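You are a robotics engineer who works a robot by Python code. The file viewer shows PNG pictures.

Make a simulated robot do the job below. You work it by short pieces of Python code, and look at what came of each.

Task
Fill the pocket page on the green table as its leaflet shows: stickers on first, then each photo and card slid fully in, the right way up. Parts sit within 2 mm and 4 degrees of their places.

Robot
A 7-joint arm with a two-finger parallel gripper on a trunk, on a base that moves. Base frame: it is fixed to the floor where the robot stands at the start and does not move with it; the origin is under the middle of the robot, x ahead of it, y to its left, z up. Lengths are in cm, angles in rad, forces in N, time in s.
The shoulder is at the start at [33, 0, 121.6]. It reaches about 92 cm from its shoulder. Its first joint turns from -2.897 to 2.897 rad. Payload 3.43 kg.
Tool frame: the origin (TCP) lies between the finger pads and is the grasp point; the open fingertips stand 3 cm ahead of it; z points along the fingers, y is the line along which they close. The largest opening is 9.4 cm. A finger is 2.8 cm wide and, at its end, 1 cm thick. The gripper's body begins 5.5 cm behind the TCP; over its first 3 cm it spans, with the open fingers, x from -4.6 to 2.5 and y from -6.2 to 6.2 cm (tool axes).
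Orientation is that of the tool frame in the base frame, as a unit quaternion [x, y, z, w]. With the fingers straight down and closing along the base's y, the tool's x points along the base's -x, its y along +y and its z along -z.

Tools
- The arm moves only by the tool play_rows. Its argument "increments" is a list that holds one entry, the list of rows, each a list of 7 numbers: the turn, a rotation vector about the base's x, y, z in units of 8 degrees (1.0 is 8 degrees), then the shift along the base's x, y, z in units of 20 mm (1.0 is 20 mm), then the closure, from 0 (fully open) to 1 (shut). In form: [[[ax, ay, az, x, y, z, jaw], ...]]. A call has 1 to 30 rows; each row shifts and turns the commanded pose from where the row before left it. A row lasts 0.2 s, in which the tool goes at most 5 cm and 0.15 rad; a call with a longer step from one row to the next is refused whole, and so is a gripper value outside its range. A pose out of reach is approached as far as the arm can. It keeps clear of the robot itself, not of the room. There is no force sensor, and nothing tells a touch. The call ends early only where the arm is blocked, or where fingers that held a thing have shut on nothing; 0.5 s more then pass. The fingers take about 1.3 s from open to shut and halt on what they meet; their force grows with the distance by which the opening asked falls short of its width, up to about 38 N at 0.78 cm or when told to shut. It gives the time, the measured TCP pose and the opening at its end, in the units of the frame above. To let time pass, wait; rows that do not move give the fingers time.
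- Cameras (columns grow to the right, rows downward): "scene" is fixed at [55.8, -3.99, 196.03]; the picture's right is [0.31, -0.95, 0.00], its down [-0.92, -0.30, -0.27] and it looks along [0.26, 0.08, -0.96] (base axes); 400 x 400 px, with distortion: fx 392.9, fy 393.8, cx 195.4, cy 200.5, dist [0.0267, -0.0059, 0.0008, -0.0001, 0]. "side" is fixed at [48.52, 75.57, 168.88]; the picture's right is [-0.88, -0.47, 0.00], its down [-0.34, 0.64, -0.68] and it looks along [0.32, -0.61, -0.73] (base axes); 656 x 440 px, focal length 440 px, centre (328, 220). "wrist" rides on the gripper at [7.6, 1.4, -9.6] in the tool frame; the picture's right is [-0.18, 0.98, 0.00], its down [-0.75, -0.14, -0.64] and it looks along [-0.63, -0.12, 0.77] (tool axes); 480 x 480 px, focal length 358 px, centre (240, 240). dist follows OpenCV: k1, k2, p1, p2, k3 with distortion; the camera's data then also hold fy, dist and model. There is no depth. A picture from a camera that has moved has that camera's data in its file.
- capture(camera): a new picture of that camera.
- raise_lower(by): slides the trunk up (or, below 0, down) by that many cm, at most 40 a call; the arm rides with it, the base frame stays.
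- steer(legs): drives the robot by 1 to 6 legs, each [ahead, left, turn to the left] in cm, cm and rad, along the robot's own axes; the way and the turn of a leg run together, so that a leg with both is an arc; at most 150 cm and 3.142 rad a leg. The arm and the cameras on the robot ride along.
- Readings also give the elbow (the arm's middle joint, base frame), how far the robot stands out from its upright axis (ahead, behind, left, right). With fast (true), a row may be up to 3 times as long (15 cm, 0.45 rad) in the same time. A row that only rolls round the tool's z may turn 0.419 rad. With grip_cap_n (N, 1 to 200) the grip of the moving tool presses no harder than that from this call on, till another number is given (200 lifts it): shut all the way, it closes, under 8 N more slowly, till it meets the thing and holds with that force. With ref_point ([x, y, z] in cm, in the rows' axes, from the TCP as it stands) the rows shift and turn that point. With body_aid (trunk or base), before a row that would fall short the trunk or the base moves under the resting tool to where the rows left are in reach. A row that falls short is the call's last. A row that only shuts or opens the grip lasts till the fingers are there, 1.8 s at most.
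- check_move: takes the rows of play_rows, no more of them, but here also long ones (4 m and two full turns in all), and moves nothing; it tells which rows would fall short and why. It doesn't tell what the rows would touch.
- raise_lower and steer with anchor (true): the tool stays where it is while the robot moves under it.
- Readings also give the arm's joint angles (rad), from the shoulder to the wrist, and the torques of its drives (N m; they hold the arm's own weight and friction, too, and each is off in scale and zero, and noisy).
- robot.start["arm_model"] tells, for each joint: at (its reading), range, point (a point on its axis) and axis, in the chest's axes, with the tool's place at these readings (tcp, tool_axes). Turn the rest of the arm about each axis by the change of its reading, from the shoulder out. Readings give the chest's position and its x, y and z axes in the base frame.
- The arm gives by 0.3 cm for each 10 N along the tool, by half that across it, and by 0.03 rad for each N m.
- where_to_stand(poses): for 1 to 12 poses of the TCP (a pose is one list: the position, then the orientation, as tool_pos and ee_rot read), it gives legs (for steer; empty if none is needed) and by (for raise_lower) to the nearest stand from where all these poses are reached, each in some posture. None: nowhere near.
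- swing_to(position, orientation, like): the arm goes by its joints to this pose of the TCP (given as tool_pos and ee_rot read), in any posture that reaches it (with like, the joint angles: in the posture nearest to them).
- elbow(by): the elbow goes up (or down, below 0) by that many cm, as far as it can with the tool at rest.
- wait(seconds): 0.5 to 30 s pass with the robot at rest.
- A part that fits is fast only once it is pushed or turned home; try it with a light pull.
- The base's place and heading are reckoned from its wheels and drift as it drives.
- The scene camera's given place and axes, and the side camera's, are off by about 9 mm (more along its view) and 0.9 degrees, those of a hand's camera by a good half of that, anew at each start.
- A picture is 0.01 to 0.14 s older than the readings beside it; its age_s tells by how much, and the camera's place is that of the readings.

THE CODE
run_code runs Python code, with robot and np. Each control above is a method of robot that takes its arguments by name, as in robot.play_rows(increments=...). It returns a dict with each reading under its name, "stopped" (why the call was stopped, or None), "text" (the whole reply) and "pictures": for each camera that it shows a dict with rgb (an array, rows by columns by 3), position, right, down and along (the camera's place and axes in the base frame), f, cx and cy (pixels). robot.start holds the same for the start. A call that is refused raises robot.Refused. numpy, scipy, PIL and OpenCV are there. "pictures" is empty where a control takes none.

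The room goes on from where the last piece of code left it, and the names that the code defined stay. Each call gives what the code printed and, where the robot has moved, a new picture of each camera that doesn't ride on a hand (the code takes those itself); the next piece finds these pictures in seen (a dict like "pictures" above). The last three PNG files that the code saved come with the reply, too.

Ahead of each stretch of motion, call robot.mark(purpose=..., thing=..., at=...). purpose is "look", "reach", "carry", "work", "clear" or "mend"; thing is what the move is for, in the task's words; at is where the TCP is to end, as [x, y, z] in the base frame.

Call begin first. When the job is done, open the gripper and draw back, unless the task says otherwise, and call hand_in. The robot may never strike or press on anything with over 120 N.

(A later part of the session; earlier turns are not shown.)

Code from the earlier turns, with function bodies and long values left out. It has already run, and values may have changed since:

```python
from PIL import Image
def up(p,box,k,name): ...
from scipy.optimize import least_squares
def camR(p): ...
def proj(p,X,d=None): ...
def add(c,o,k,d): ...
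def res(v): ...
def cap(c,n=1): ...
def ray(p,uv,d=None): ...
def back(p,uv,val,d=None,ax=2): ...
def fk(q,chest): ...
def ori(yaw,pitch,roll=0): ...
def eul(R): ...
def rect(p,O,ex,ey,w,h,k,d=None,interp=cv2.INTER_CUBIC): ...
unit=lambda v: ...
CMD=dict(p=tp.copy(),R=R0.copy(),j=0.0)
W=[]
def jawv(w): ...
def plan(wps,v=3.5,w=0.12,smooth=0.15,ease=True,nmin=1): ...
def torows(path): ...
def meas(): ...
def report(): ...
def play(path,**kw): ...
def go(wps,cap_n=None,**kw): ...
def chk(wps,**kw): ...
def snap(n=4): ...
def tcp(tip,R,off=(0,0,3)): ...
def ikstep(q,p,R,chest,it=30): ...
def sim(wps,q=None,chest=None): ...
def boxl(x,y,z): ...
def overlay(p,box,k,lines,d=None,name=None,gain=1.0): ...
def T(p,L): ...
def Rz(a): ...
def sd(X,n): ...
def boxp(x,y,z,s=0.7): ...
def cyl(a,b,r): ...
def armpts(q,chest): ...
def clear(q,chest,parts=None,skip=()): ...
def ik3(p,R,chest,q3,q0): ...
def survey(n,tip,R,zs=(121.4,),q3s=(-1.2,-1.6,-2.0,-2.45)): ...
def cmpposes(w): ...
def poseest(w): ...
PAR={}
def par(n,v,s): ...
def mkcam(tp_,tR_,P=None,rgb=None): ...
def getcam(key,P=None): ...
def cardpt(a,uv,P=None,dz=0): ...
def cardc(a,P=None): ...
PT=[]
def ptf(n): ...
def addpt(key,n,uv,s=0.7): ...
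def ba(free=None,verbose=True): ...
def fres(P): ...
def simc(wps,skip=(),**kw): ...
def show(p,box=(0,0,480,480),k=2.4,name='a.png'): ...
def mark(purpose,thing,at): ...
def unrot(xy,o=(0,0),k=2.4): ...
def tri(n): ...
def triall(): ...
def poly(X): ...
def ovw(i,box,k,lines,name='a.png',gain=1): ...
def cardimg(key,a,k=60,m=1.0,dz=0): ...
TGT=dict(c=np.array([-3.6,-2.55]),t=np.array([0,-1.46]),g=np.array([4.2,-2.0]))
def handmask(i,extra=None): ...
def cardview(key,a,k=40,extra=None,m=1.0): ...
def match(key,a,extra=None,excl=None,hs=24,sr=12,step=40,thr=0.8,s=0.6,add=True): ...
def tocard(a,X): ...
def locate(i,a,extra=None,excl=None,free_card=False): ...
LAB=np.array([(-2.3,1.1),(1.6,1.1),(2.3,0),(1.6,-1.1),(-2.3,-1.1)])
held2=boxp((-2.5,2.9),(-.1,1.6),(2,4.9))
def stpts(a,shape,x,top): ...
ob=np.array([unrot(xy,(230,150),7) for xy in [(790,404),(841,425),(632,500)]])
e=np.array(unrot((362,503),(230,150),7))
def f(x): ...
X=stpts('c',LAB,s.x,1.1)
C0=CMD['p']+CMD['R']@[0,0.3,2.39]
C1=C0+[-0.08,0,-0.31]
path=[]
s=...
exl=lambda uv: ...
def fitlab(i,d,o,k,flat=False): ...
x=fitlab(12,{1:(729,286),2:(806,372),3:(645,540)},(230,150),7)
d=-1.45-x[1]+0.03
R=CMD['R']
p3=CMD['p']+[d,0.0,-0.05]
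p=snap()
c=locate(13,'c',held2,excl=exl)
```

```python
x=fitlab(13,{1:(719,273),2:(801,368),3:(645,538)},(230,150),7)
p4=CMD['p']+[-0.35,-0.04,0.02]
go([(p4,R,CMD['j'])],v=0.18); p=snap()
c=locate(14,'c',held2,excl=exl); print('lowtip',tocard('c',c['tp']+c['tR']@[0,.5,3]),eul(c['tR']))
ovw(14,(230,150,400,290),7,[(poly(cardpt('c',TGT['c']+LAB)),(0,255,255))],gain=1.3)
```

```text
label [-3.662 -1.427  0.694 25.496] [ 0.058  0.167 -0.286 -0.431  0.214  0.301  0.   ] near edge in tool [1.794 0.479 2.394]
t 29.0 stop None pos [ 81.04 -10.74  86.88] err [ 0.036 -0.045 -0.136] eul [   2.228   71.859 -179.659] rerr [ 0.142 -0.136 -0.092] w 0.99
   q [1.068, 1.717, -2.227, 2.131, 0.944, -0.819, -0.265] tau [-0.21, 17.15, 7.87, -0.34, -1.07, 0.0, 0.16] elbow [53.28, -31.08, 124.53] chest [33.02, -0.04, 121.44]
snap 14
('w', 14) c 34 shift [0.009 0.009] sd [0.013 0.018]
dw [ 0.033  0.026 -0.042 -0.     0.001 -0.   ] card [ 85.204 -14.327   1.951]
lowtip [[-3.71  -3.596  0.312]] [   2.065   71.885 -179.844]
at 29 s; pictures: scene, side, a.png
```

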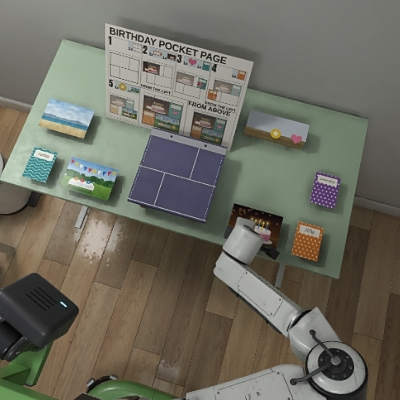

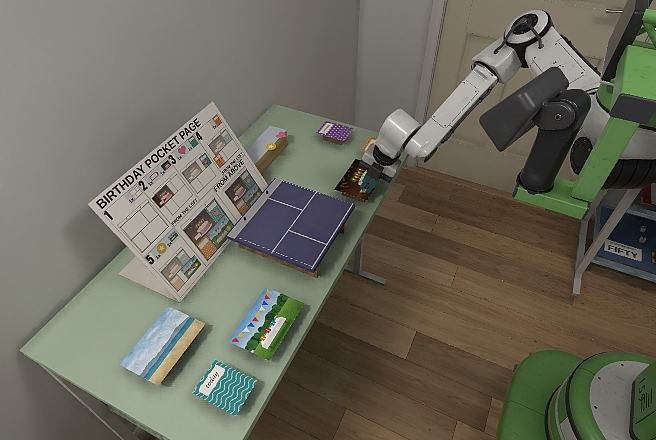

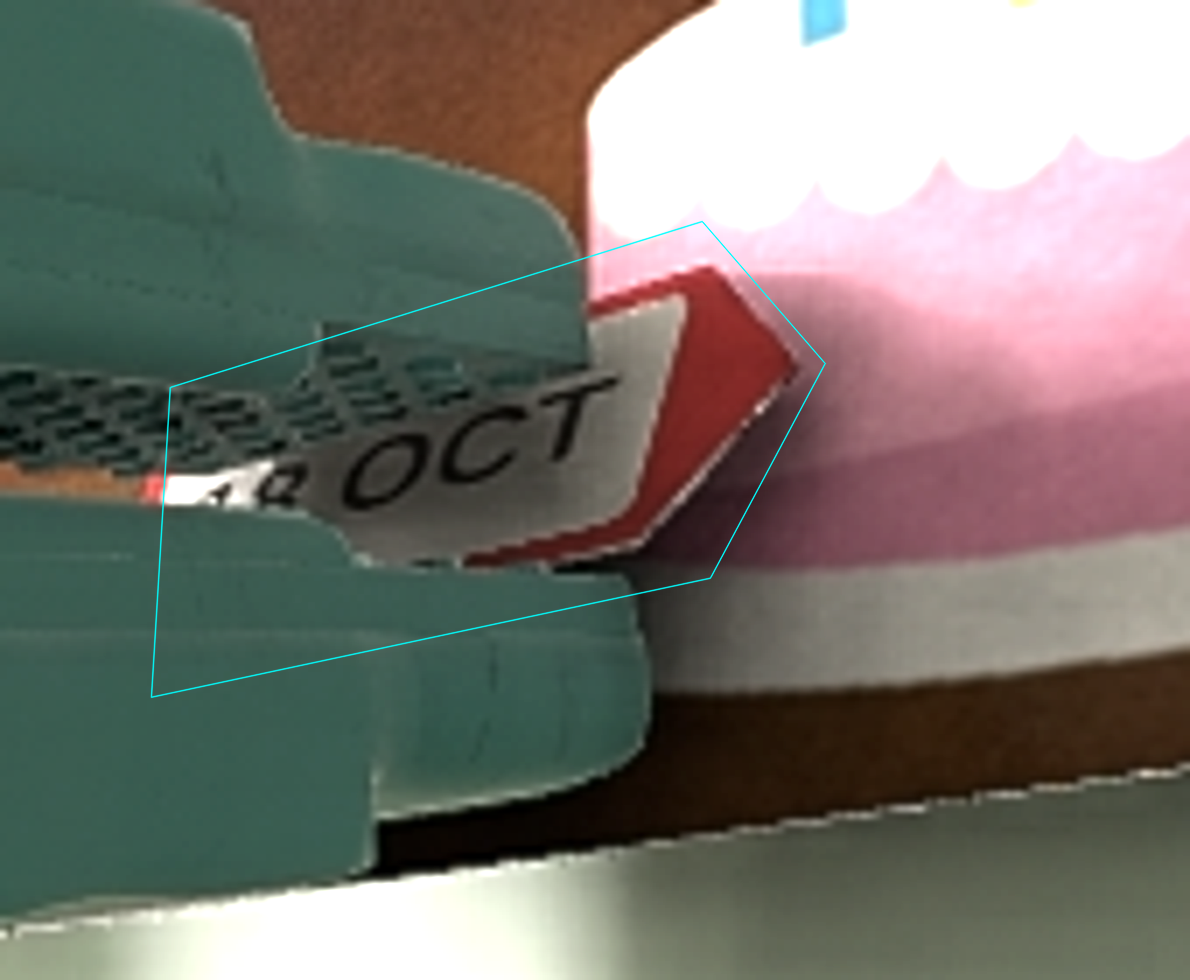

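```python
T0=CMD['p']+CMD['R']@[0,0.5,3]; T1=T0+[-0.02,0.05,0.08]
path=[]
for s in np.linspace(0,1,8)[1:]:
    R=ori(1.9,72+17.9*s,179.9); w=1.0 if s<0.3 else 1.6
    path.append((tcp(T0+(T1-T0)*min(1,3*s),R,(0,w/2,3)),R,jawv(w)))
sim([path[-1]]); print(robot.check_move(increments=[torows(path)])['text'])
play(path); p=snap(); cmpposes(p)
c=locate(15,'c',held2,excl=exl); print('lowtip',tocard('c',c['tp']+c['tR']@[0,.8,3]),'fartip',tocard('c',c['tp']+c['tR']@[0,-.8,3]))
ovw(15,(230,150,400,290),7,[(poly(cardpt('c',TGT['c']+LAB)),(0,255,255))],gain=1.3)
```

```text
[ 82.23  -10.603  87.089] [  2.  90. 180.] q [ 0.88  1.78 -2.18  1.92  1.58 -0.93 -0.64] elb [ 58.7 -26.4 127.3] wr [ 82.2 -10.6 107.6] a6 [ 0.82 -0.57  0.  ] 
every row is in reach
t 30.8 stop None pos [ 82.26 -10.65  86.92] err [ 0.03  -0.047 -0.169] eul [  45.891   89.656 -135.891] rerr [ 0.244 -0.139 -0.217] w 1.59
   q [0.878, 1.787, -2.192, 1.911, 1.587, -0.913, -0.644] tau [-0.32, 19.19, 7.99, -1.61, -0.76, -0.11, -0.04] elbow [58.69, -26.32, 127.44] chest [33.03, 0.13, 121.63]
snap 15
read [ 0.03  -0.047 -0.169] cam [-0.087 -0.015 -0.031] fk [ 0.076 -0.062 -0.073] | rot read [ 0.244 -0.139 -0.217] fk [ 0.241 -0.049 -0.23 ]
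('w', 15) c 27 shift [-0.029 -0.075] sd [0.006 0.007]
dw [ 0.059 -0.039  0.027 -0.    -0.     0.   ] card [ 85.204 -14.327   1.951]
lowtip [[-3.764 -3.586  0.43 ]] fartip [[-3.761 -1.986  0.435]]
at 31 s; pictures: scene, side, a.png
```

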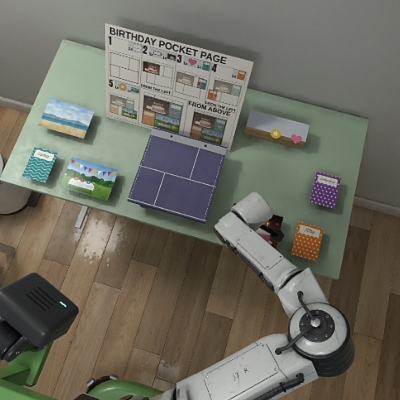

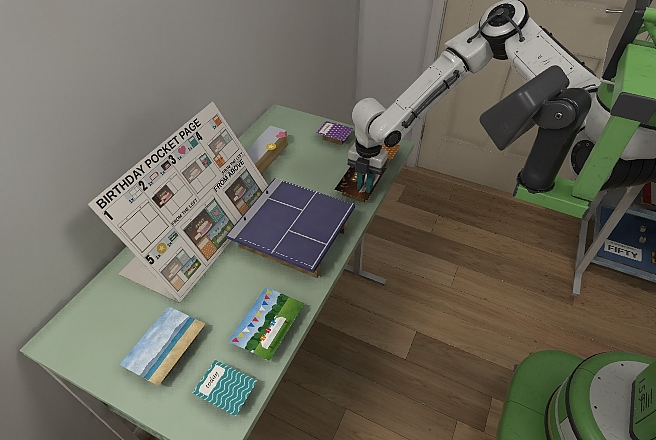

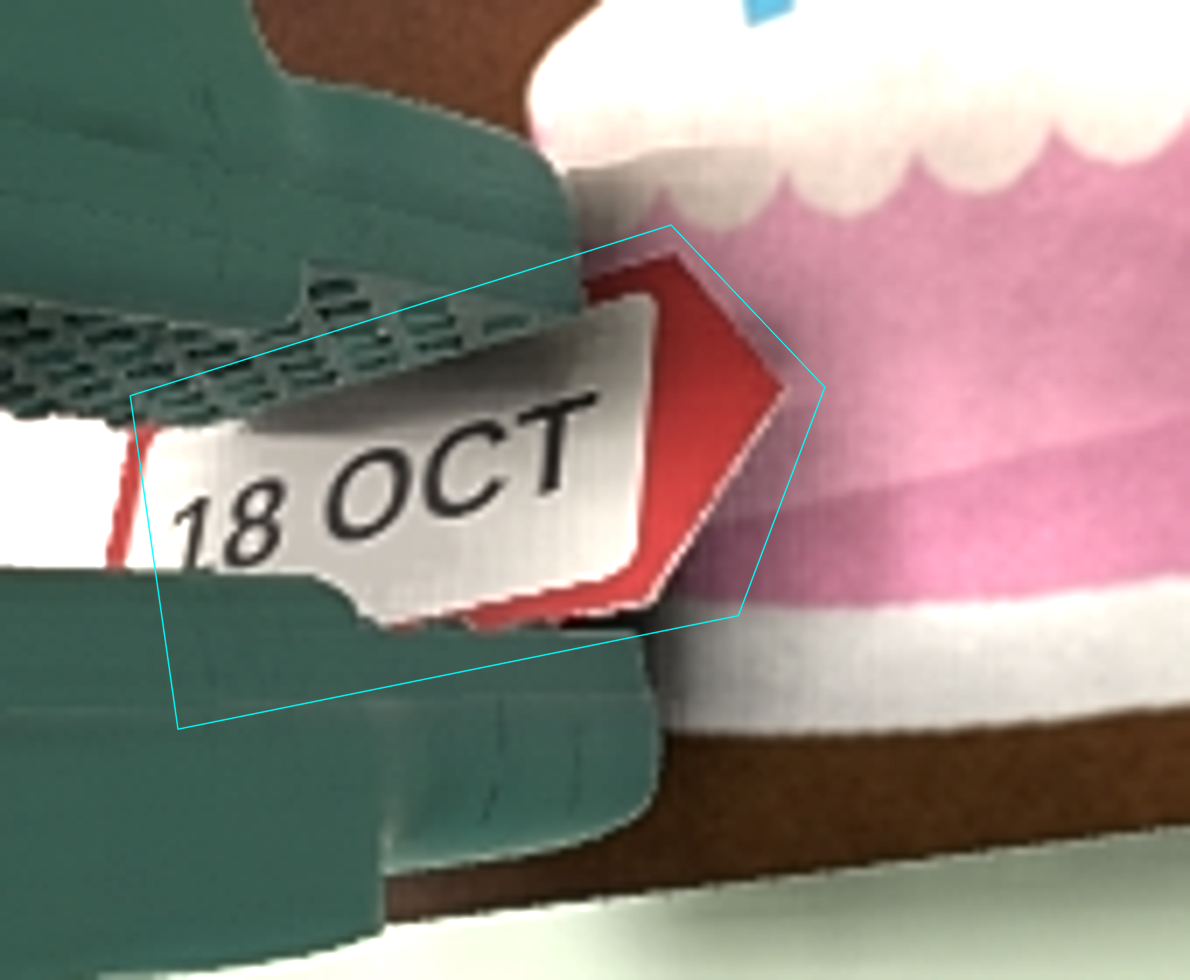

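```python
x=fitlab(15,{1:(678,253),2:(784,385),3:(648,598)},(230,150),7)
R=CMD['R']; p5=CMD['p']+[0.05,0.0,-0.35]
mark('work','label sticker',p5)
go([(p5,R,CMD['j'])],v=0.18); p=snap(); cmpposes(p)
c=locate(16,'c',held2,excl=exl); print('lowtip',tocard('c',c['tp']+c['tR']@[0,.8,3]),'fartip',tocard('c',c['tp']+c['tR']@[0,-.8,3]))
ovw(16,(230,150,400,290),7,[(poly(cardpt('c',TGT['c']+LAB)),(0,255,255))],gain=1.3)
```

```text
label [-3.582 -1.618 -0.032 27.701] [-0.014  0.202  0.162 -0.247 -0.149  0.058  0.   ] near edge in tool [1.779 0.775 2.371]
t 31.5 stop None pos [ 82.24 -10.69  86.76] err [-0.04  -0.087  0.021] eul [  31.936   89.528 -150.009] rerr [ 0.247 -0.301 -0.055] w 1.6
   q [0.876, 1.782, -2.194, 1.909, 1.578, -0.911, -0.641] tau [-0.51, 17.68, 7.08, -1.67, -0.92, 0.18, 0.07] elbow [59.02, -26.39, 127.42] chest [33.01, 0.13, 121.64]
snap 16
read [-0.04  -0.087  0.021] cam [-0.091 -0.162 -0.008] fk [0.108 0.02  0.077] | rot read [ 0.247 -0.301 -0.055] fk [ 0.211 -0.237 -0.089]
('w', 16) c 27 shift [ 0.032 -0.07 ] sd [0.005 0.008]
dw [ 0.05   0.022  0.032 -0.    -0.    -0.   ] card [ 85.204 -14.327   1.951]
lowtip [[-3.785 -3.548  0.203]] fartip [[-3.785 -1.948  0.212]]
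at 32 s; pictures: scene, side, a.png
```

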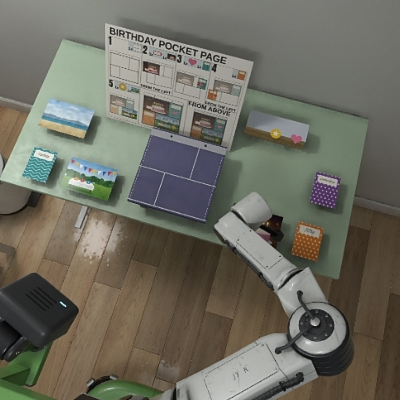

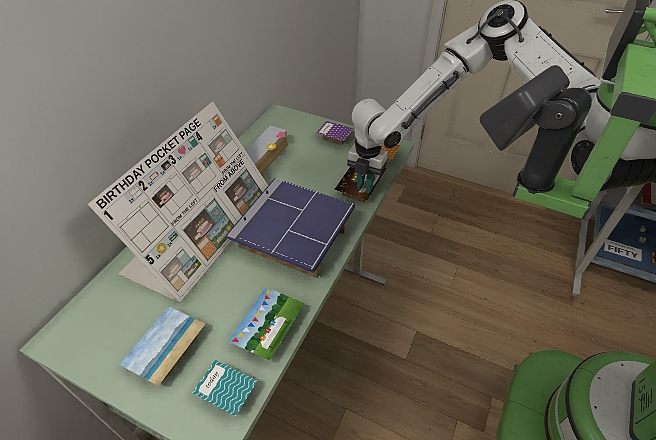

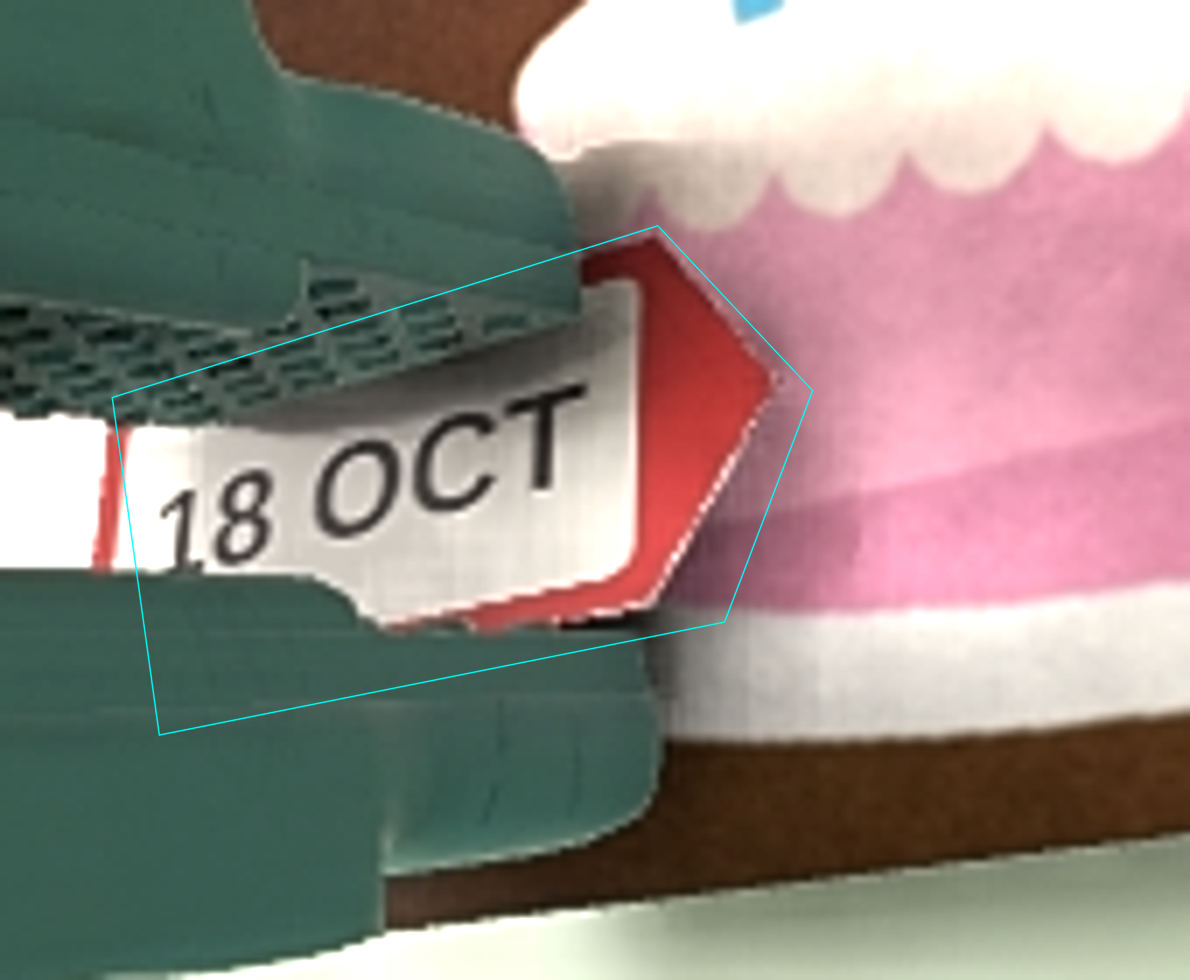

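```python
x=fitlab(16,{1:(655,234),2:(775,375),3:(648,598)},(230,150),7)
j=jawv(1.94); p6=p5+[-0.04,0.02,-0.17]
play([(p5+[0,0,-0.02],R,j),(p5+[-.02,0.01,-0.05],R,j),(p5+[-.04,0.02,-0.11],R,j),(p6,R,j),(p6,R,j)]); p=snap(); cmpposes(p)
c=locate(17,'c',held2,excl=exl); print('lowtip',tocard('c',c['tp']+c['tR']@[0,.97,3]),'fartip',tocard('c',c['tp']+c['tR']@[0,-.97,3]))
ovw(17,(230,150,400,290),7,[(poly(cardpt('c',TGT['c']+LAB)),(0,255,255))],gain=1.3)
```

```text
label [-3.61  -1.516  0.673 22.128] [-0.002  0.017  0.06  -0.002 -0.058 -0.017  0.   ] near edge in tool [1.797 0.783 2.339]
t 32.7 stop None pos [ 82.32 -10.58  86.6 ] err [0.08  0.003 0.031] eul [  12.282   89.587 -169.662] rerr [ 0.085 -0.304 -0.055] w 1.94
   q [0.876, 1.78, -2.197, 1.911, 1.571, -0.909, -0.635] tau [0.0, 17.58, 6.58, -0.86, -0.56, -0.04, 0.0] elbow [58.6, -26.15, 127.13] chest [33.02, 0.13, 121.64]
snap 17
read [0.08  0.003 0.031] cam [-0.101 -0.099  0.051] fk [0.085 0.014 0.1  ] | rot read [ 0.085 -0.304 -0.055] fk [ 0.145 -0.303 -0.133]
('w', 17) c 25 shift [-0.013 -0.099] sd [0.009 0.01 ]
dw [ 0.073 -0.029  0.052 -0.    -0.     0.   ] card [ 85.204 -14.327   1.951]
lowtip [[-3.802 -3.695  0.084]] fartip [[-3.801 -1.755  0.098]]
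at 33 s; pictures: scene, side, a.png
```

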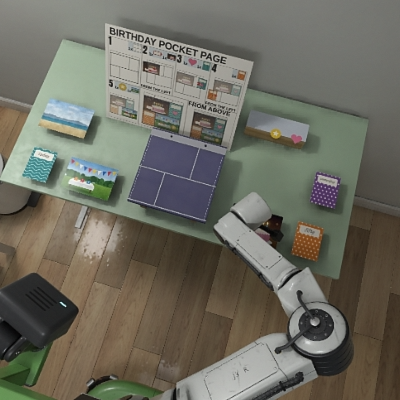

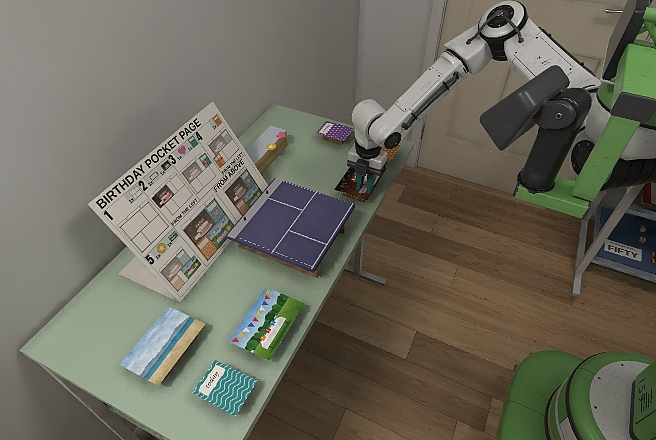

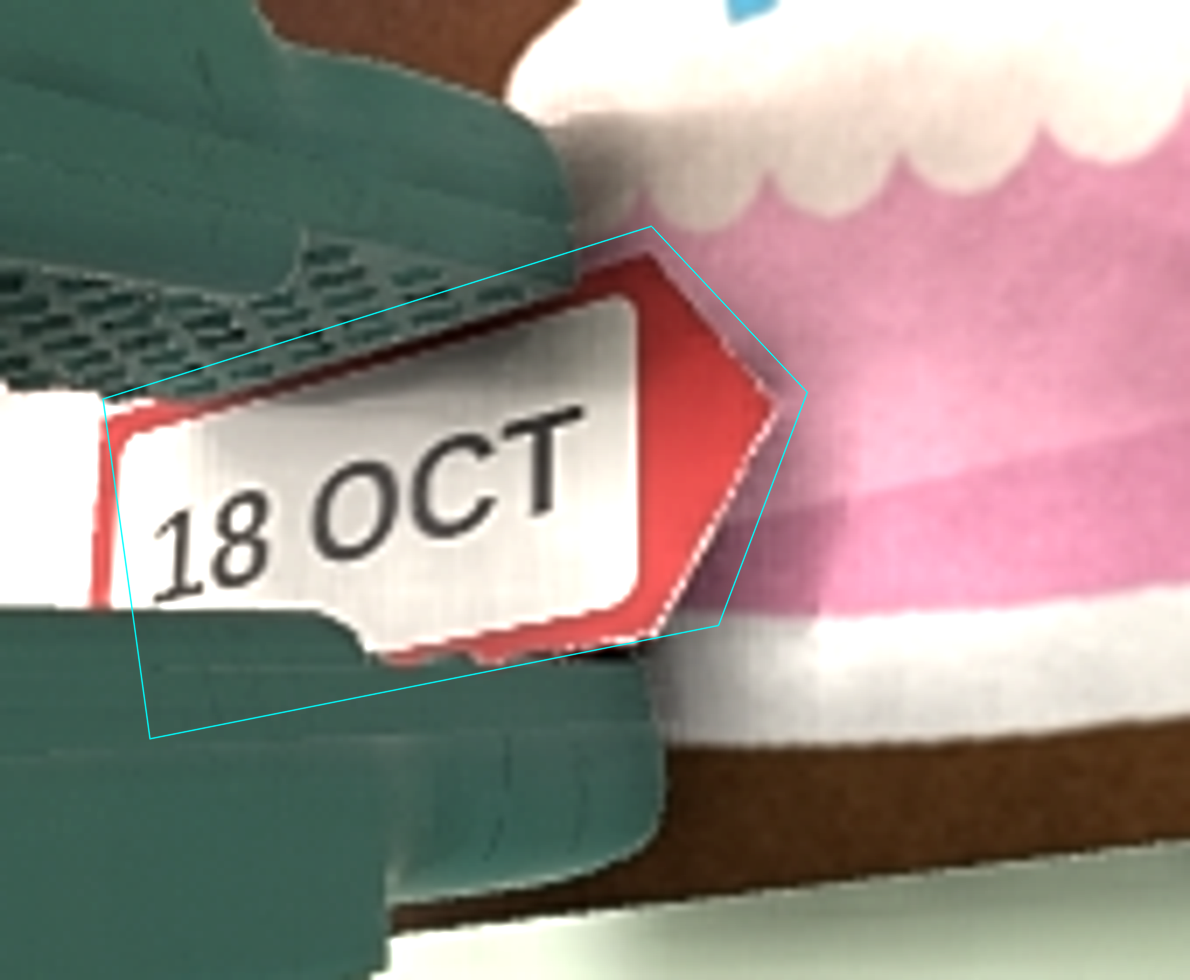

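```python
x=fitlab(17,{1:(648,250),2:(775,402),3:(652,630)},(230,150),7)
p7=p6+[-0.12,0.0,0.55]
mark('mend','label sticker',p7)
play([(p6+[0,0,0.25],R,CMD['j']),(p6+[0,0,0.5],R,CMD['j']),(p6+[-.04,0,0.55],R,jawv(1.3)),(p7,R,jawv(1.3))]); p=snap(); cmpposes(p)
c=locate(18,'c',held2,excl=exl); print('lowtip',tocard('c',c['tp']+c['tR']@[0,.65,3]),'fartip',tocard('c',c['tp']+c['tR']@[0,-.65,3]))
ovw(18,(230,150,400,290),7,[(poly(cardpt('c',TGT['c']+LAB)),(0,255,255))],gain=1.3)
```

```text
label [-3.627 -1.578 -0.064 17.838] [ 0.002 -0.039  0.066  0.089 -0.069 -0.06   0.   ] near edge in tool [1.772 0.943 2.378]
t 34.3 stop None pos [ 82.21 -10.58  87.02] err [ 0.09   0.003 -0.099] eul [  12.201   89.587 -169.581] rerr [ 0.085 -0.304 -0.217] w 1.32
   q [0.88, 1.787, -2.189, 1.918, 1.581, -0.916, -0.637] tau [0.02, 19.13, 8.1, -1.56, -0.93, 0.02, 0.08] elbow [58.81, -26.22, 127.32] chest [33.03, 0.13, 121.63]
snap 18
read [ 0.09   0.003 -0.099] cam [-0.139 -0.102 -0.099] fk [ 0.077  0.054 -0.027] | rot read [ 0.085 -0.304 -0.217] fk [ 0.186 -0.1   -0.182]
('w', 18) c 28 shift [ 0.015 -0.21 ] sd [0.014 0.013]
dw [ 0.169 -0.009  0.077 -0.    -0.     0.   ] card [ 85.204 -14.327   1.951]
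lowtip [[-3.838 -3.424  0.527]] fartip [[-3.836 -2.124  0.535]]
at 34 s; pictures: scene, side, a.png
```

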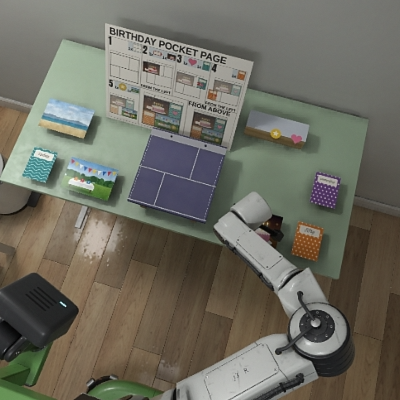

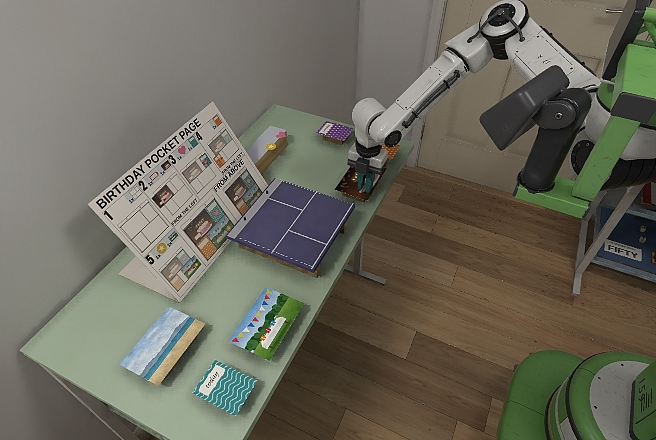

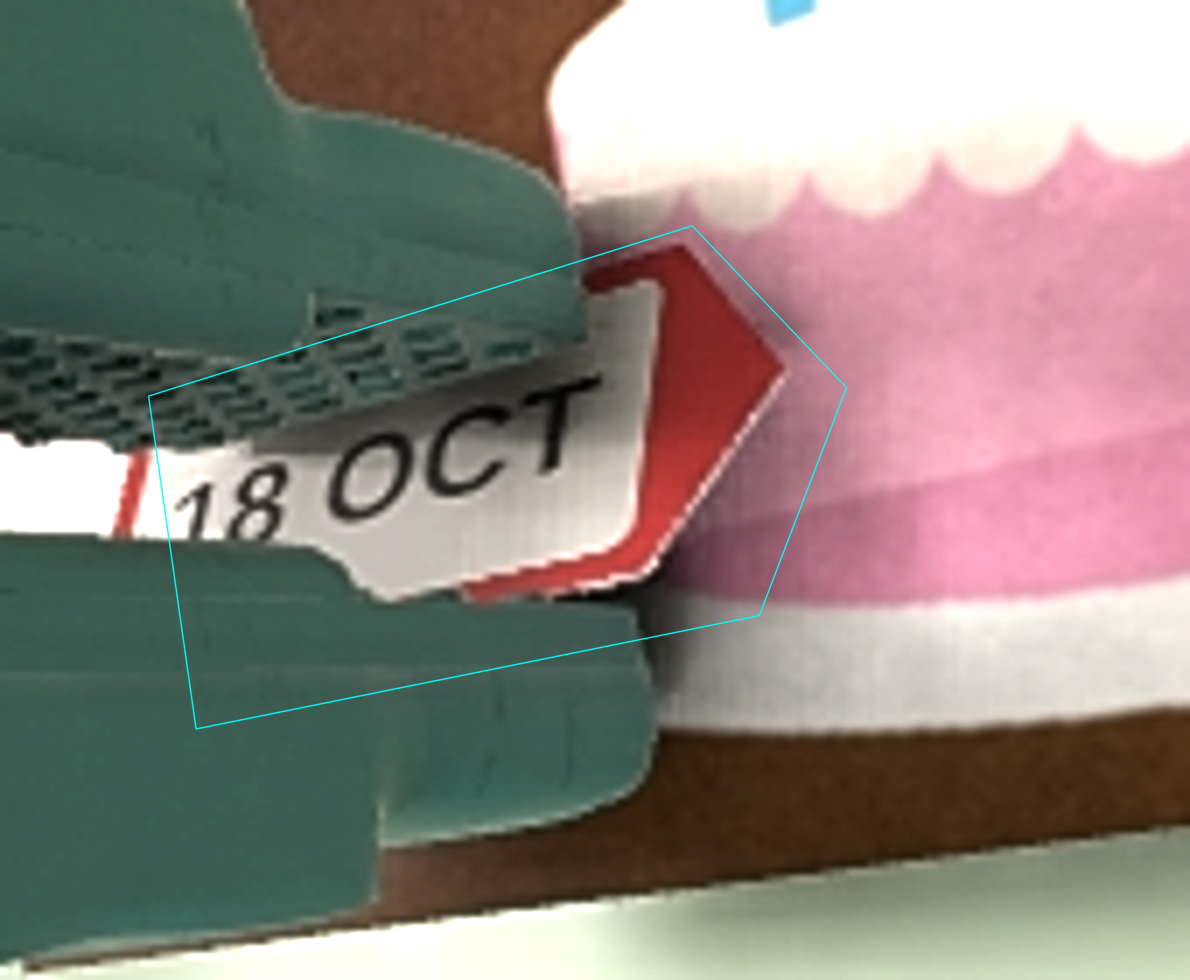

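```python
x=fitlab(18,{1:(685,243),2:(785,365),3:(645,570)},(230,150),7)
show(W[18],name='a.png'); show(W[15],name='b.png')
for i in [8,9,12,14,15,16,17,18]:
    out=[]
    for cn in ['side','scene']:
        A=cardimg((cn,0),'c',20); B=cardimg((cn,i),'c',20)
        out.append(B)
    if i in (15,17,18): Image.fromarray(np.hstack(out)).save('t%d.png'%i)
Image.fromarray(np.vstack([np.array(Image.open('t%d.png'%i)) for i in (15,17,18)])).save('c.png')
show(W[18],name='a.png'); show(W[15],name='b.png')
```

```text
label [-3.655 -1.546  0.358 31.255] [-0.01   0.238  0.099 -0.328 -0.089  0.112  0.   ] near edge in tool [1.794 0.635 2.353]
at 34 s; pictures: c.png, a.png, b.png
```

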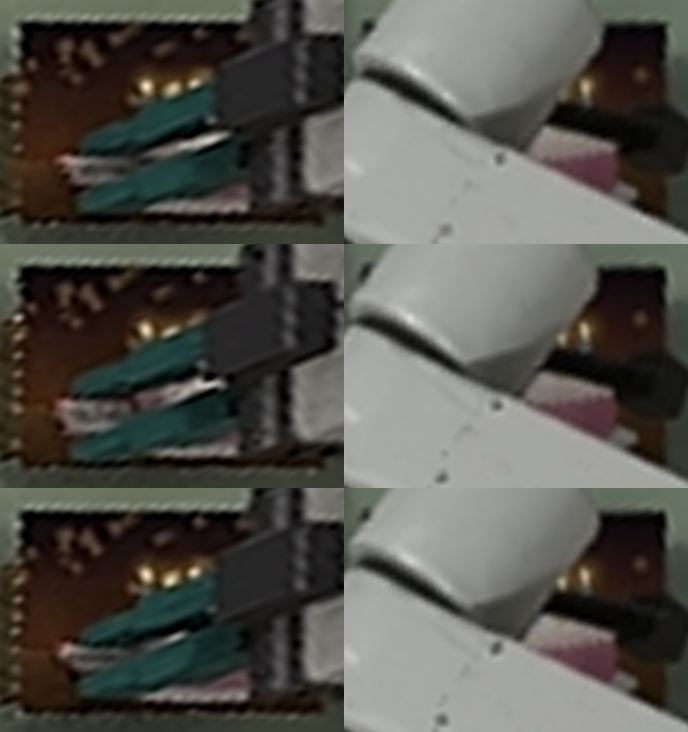

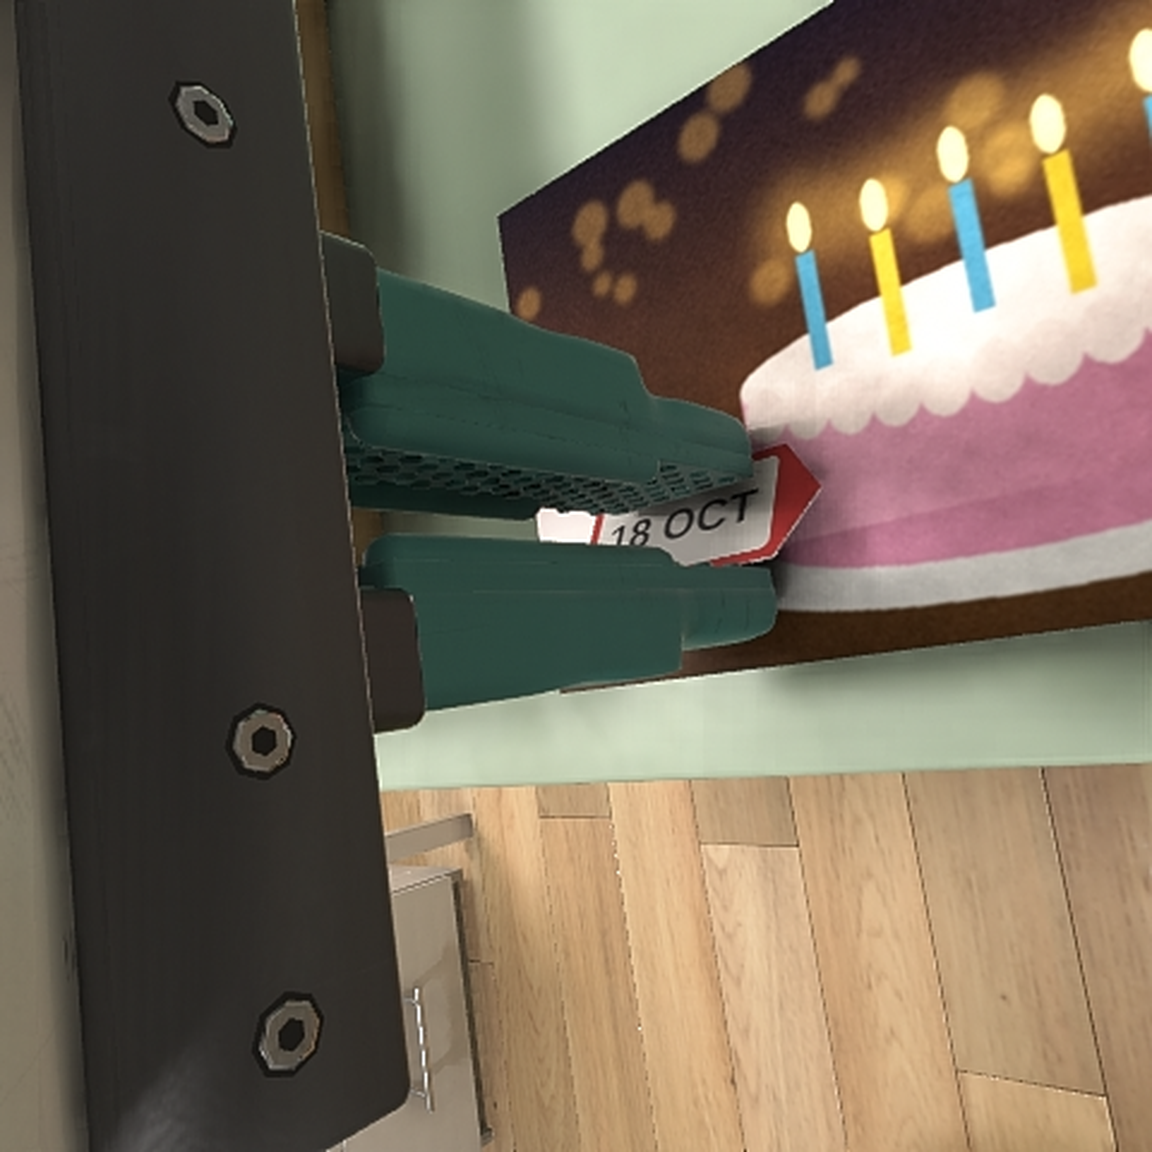

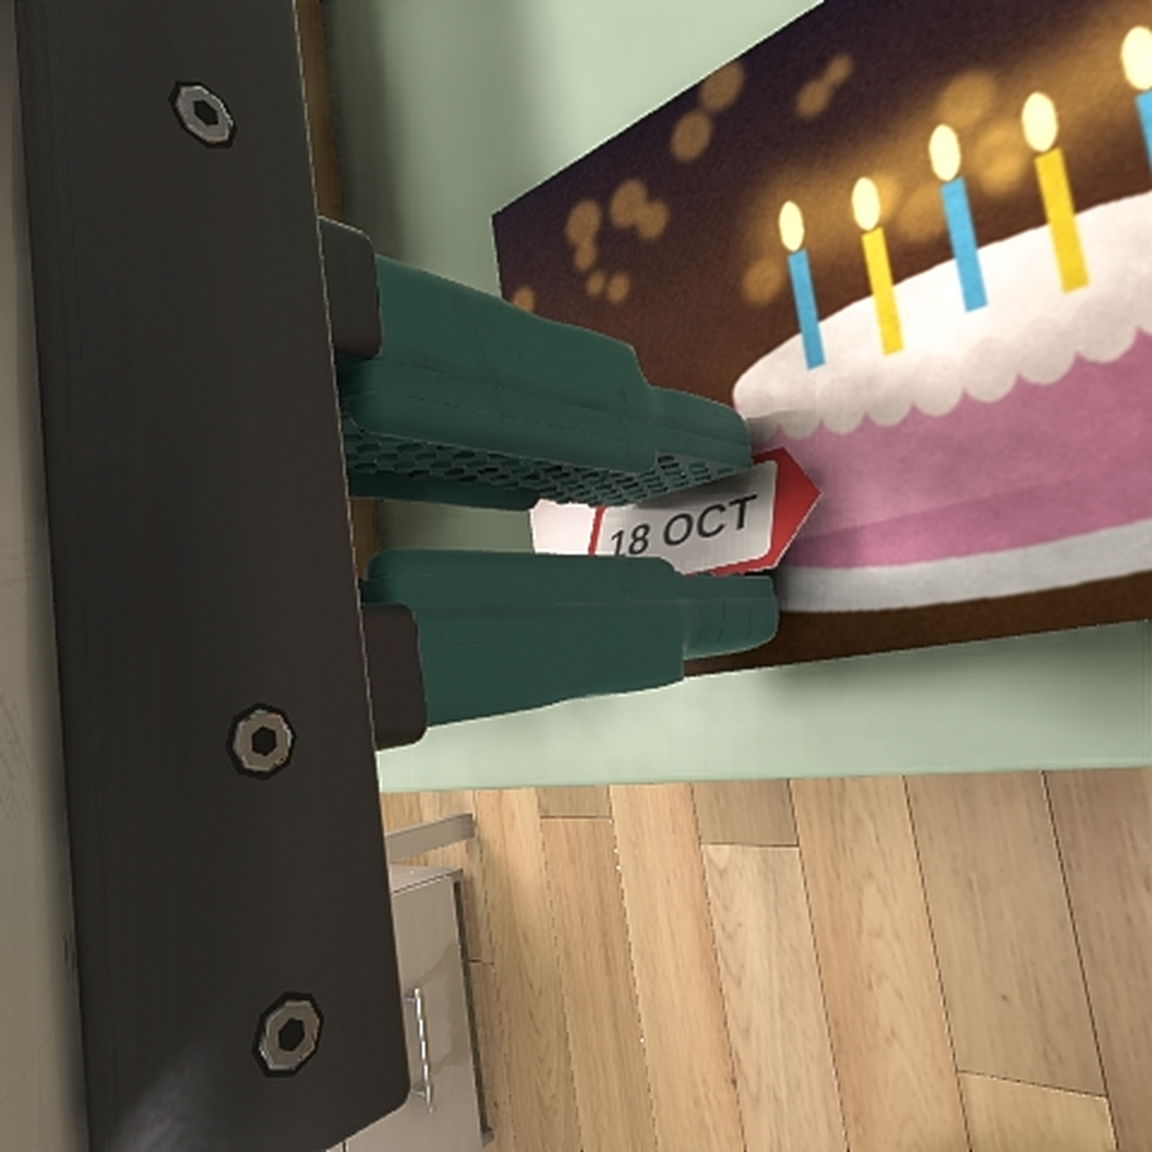

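```python
PAR['card_c'][0]-=0.07; PT[:]=[e for e in PT]  # card moved slightly
p8=p7+[-0.08,-0.03,-0.5]
mark('work','label sticker',p8)
play([(p7+[-.08,-.03,-.1],R,CMD['j']),(p7+[-.08,-.03,-.3],R,CMD['j']),(p8,R,CMD['j']),(p8,R,CMD['j'])]); p=snap(); cmpposes(p)
c=locate(19,'c',held2,excl=exl); print('lowtip',tocard('c',c['tp']+c['tR']@[0,.65,3]),'fartip',tocard('c',c['tp']+c['tR']@[0,-.65,3]))
ovw(19,(230,150,400,290),7,[(poly(cardpt('c',TGT['c']+LAB)),(0,255,255))],gain=1.3)
```

```text
t 35.2 stop None pos [ 82.09 -10.56  86.81] err [0.05  0.053 0.191] eul [  12.201   89.587 -169.581] rerr [ 0.085 -0.304 -0.217] w 1.34
   q [0.881, 1.784, -2.192, 1.922, 1.569, -0.915, -0.628] tau [0.26, 16.97, 6.79, -1.88, -0.99, 0.34, 0.03] elbow [58.81, -26.28, 127.35] chest [33.0, 0.12, 121.65]
snap 19
read [0.05  0.053 0.191] cam [-0.149 -0.012  0.161] fk [0.063 0.094 0.3  ] | rot read [ 0.085 -0.304 -0.217] fk [ 0.029 -0.228 -0.192]
('w', 19) c 27 shift [ 0.016 -0.058] sd [0.01  0.011]
dw [ 0.027 -0.003  0.057 -0.    -0.     0.   ] card [ 85.134 -14.327   1.951]
lowtip [[-3.874 -3.591  0.297]] fartip [[-3.871 -2.291  0.306]]
at 35 s; pictures: scene, side, a.png
```

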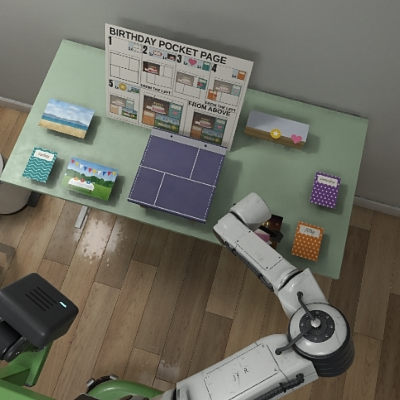

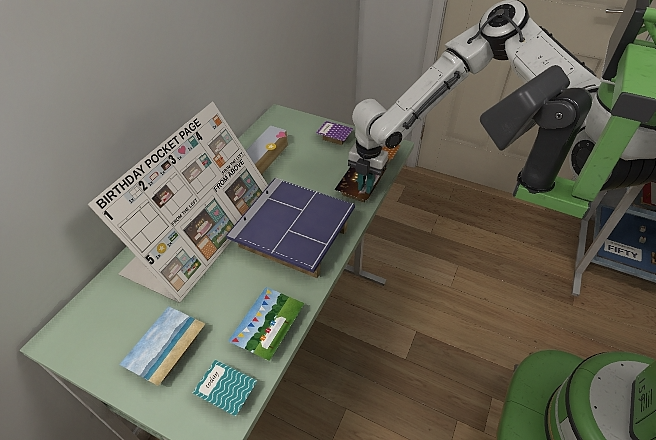

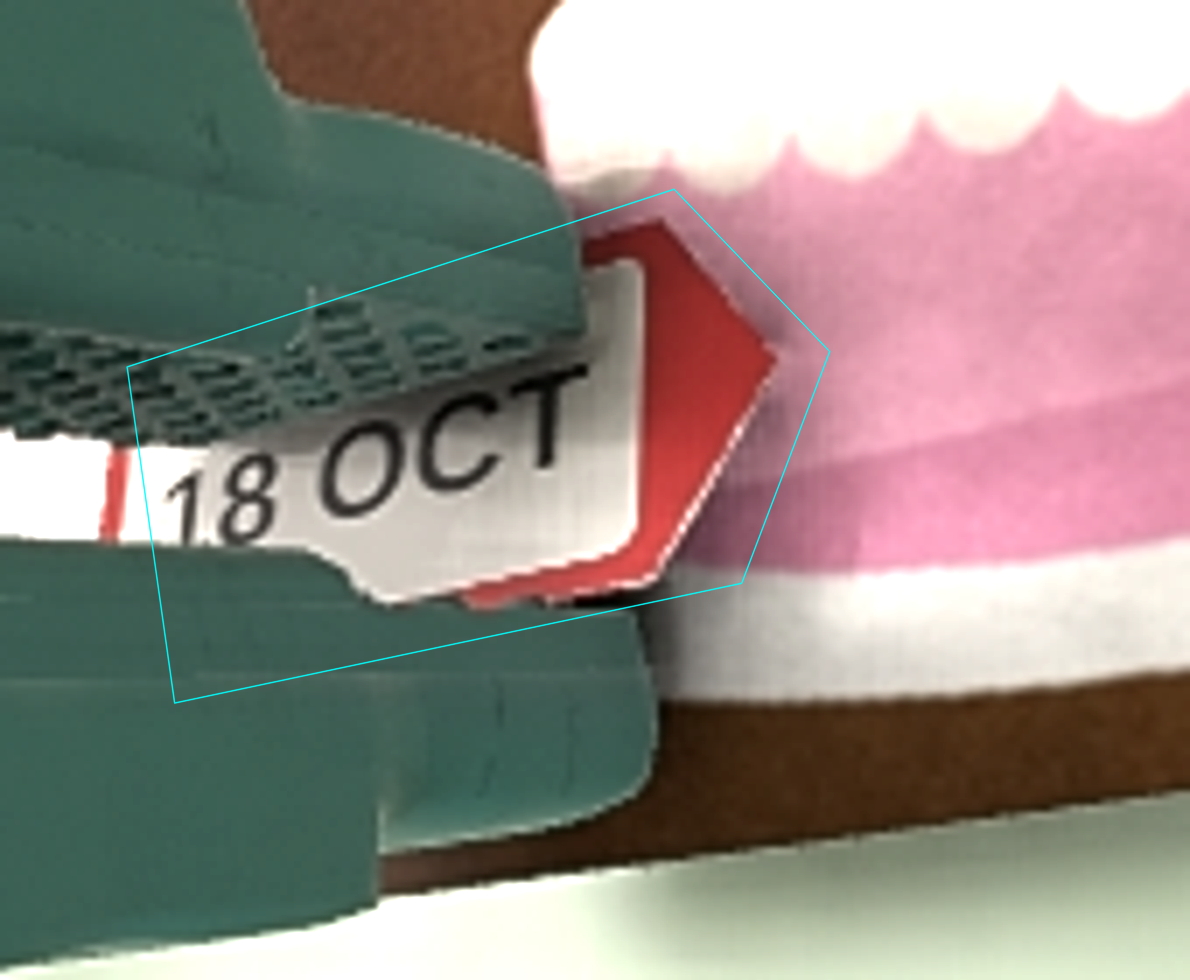

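```python
x=fitlab(19,{1:(660,218),2:(778,355),3:(652,575)},(230,150),7)
dd=np.array([-1.5-x[1],-(-3.6-x[0]),0]); print(dd)
p9=p8+dd
play([(p8+[0,0,.3],R,CMD['j']),(p8+[0,0,.36]+dd*.5,R,CMD['j']),(p9+[0,0,.36],R,CMD['j']),(p9+[0,0,.2],R,CMD['j']),(p9,R,CMD['j'])]); p=snap(); cmpposes(p)
c=locate(20,'c',held2,excl=exl); print('lowtip',tocard('c',c['tp']+c['tR']@[0,.65,3]),'fartip',tocard('c',c['tp']+c['tR']@[0,-.65,3]))
ovw(20,(230,150,400,290),7,[(poly(cardpt('c',TGT['c']+LAB)),(0,255,255))],gain=1.3)
```

```text
label [-3.698 -1.611  0.806 22.971] [ 0.001  0.059  0.011 -0.091 -0.012  0.038  0.   ] near edge in tool [1.804 0.665 2.407]
[ 0.111 -0.098  0.   ]
t 36.6 stop None pos [ 82.1  -10.77  86.57] err [-0.051 -0.058 -0.049] eul [  45.972   89.771 -135.972] rerr [ 0.162 -0.059 -0.055] w 1.31
   q [0.883, 1.777, -2.192, 1.913, 1.571, -0.916, -0.639] tau [-0.5, 18.92, 7.85, -1.46, -0.86, 0.03, 0.09] elbow [58.92, -26.51, 127.04] chest [33.03, 0.12, 121.63]
snap 20
read [-0.051 -0.058 -0.049] cam [-0.133 -0.037 -0.094] fk [ 0.028 -0.014  0.07 ] | rot read [ 0.162 -0.059 -0.055] fk [ 0.164 -0.124 -0.156]
('w', 20) c 28 shift [-0.006 -0.052] sd [0.01  0.011]
dw [ 0.023 -0.026  0.056 -0.    -0.     0.   ] card [ 85.134 -14.327   1.951]
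lowtip [[-3.674 -3.527  0.057]] fartip [[-3.673 -2.227  0.063]]
at 37 s; pictures: scene, side, a.png
```

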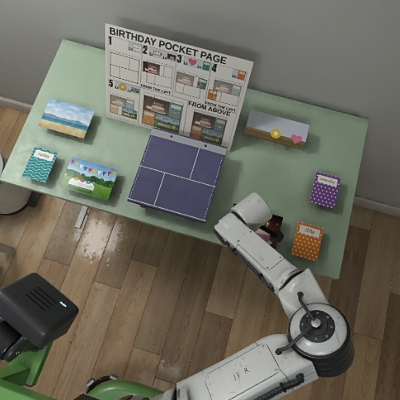

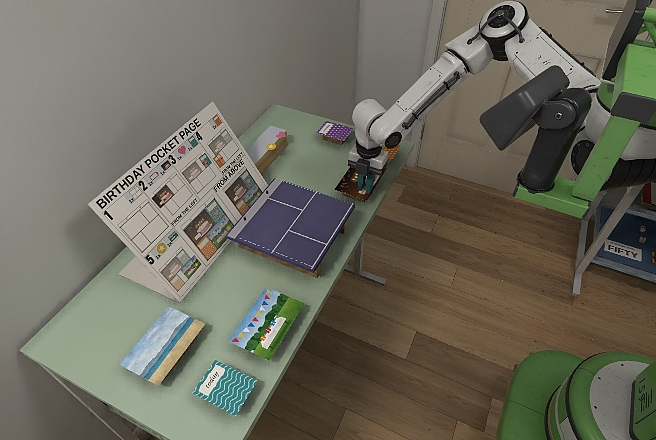

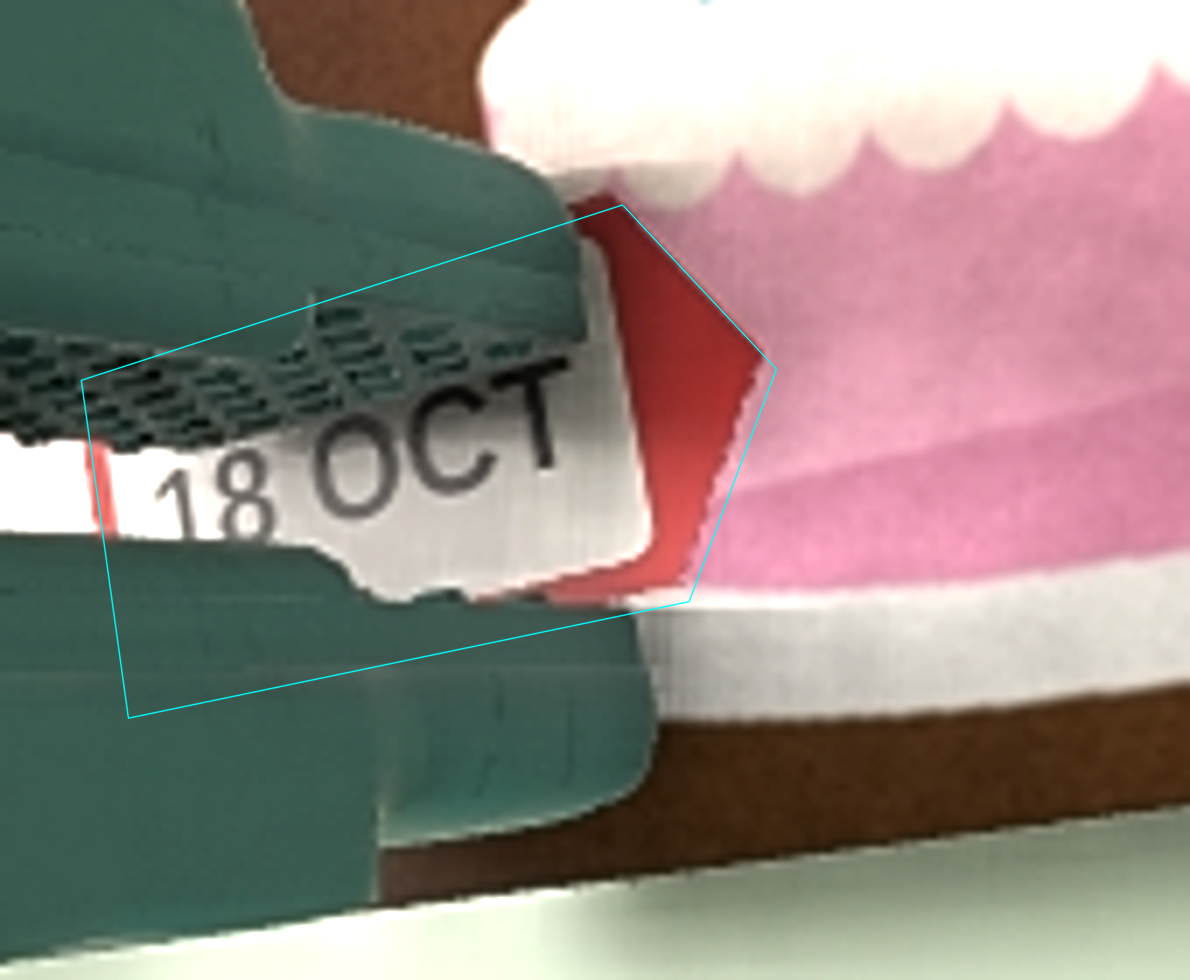

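```python
x=fitlab(20,{1:(608,191),2:(764,350),3:(678,586)},(230,150),7,True)
j=CMD['j']
play([(p9+[0,0,-.13],R,j),(p9+[0,0,-.26],R,j),(p9+[0,0,-.26],R,j),(p9+[0,0,-.26],R,j),(p9+[0,0,.2],R,j),(p9+[0.1,0,.55],R,j),(p9+[0.4,0.02,.6],R,1)]); p=snap(); cmpposes(p)
c=locate(21,'c',held2,excl=exl); print('tip',tocard('c',c['tp']+c['tR']@[0,0,3]))
ovw(21,(230,150,400,290),7,[(poly(cardpt('c',TGT['c']+LAB)),(0,255,255))],gain=1.3)
```

```text
label [-3.655 -1.375  0.707  0.   ] [-0.08  -0.006  0.204  0.123 -0.13  -0.128  0.004] near edge in tool [1.646 0.677 3.023]
t 38.6 stop None pos [ 82.58 -10.82  87.15] err [ 0.029 -0.128 -0.069] eul [  45.891   89.771 -135.891] rerr [ 0.162 -0.059 -0.217] w 0.02
   q [0.873, 1.789, -2.189, 1.899, 1.595, -0.918, -0.654] tau [-0.33, 19.09, 7.86, -1.01, -0.95, -0.07, 0.2] elbow [58.82, -26.2, 127.24] chest [33.05, -0.01, 121.58]
snap 21
read [ 0.029 -0.128 -0.069] cam [-0.061 -0.071 -0.034] fk [ 0.147 -0.103  0.008] | rot read [ 0.162 -0.059 -0.217] fk [ 0.007 -0.138 -0.158]
('w', 21) c 32 shift [ 0.031 -0.05 ] sd [0.012 0.009]
dw [ 0.019  0.009  0.056 -0.    -0.     0.001] card [ 85.134 -14.327   1.951]
tip [[-3.64  -2.4    0.648]]
at 39 s; pictures: scene, side, a.png
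```

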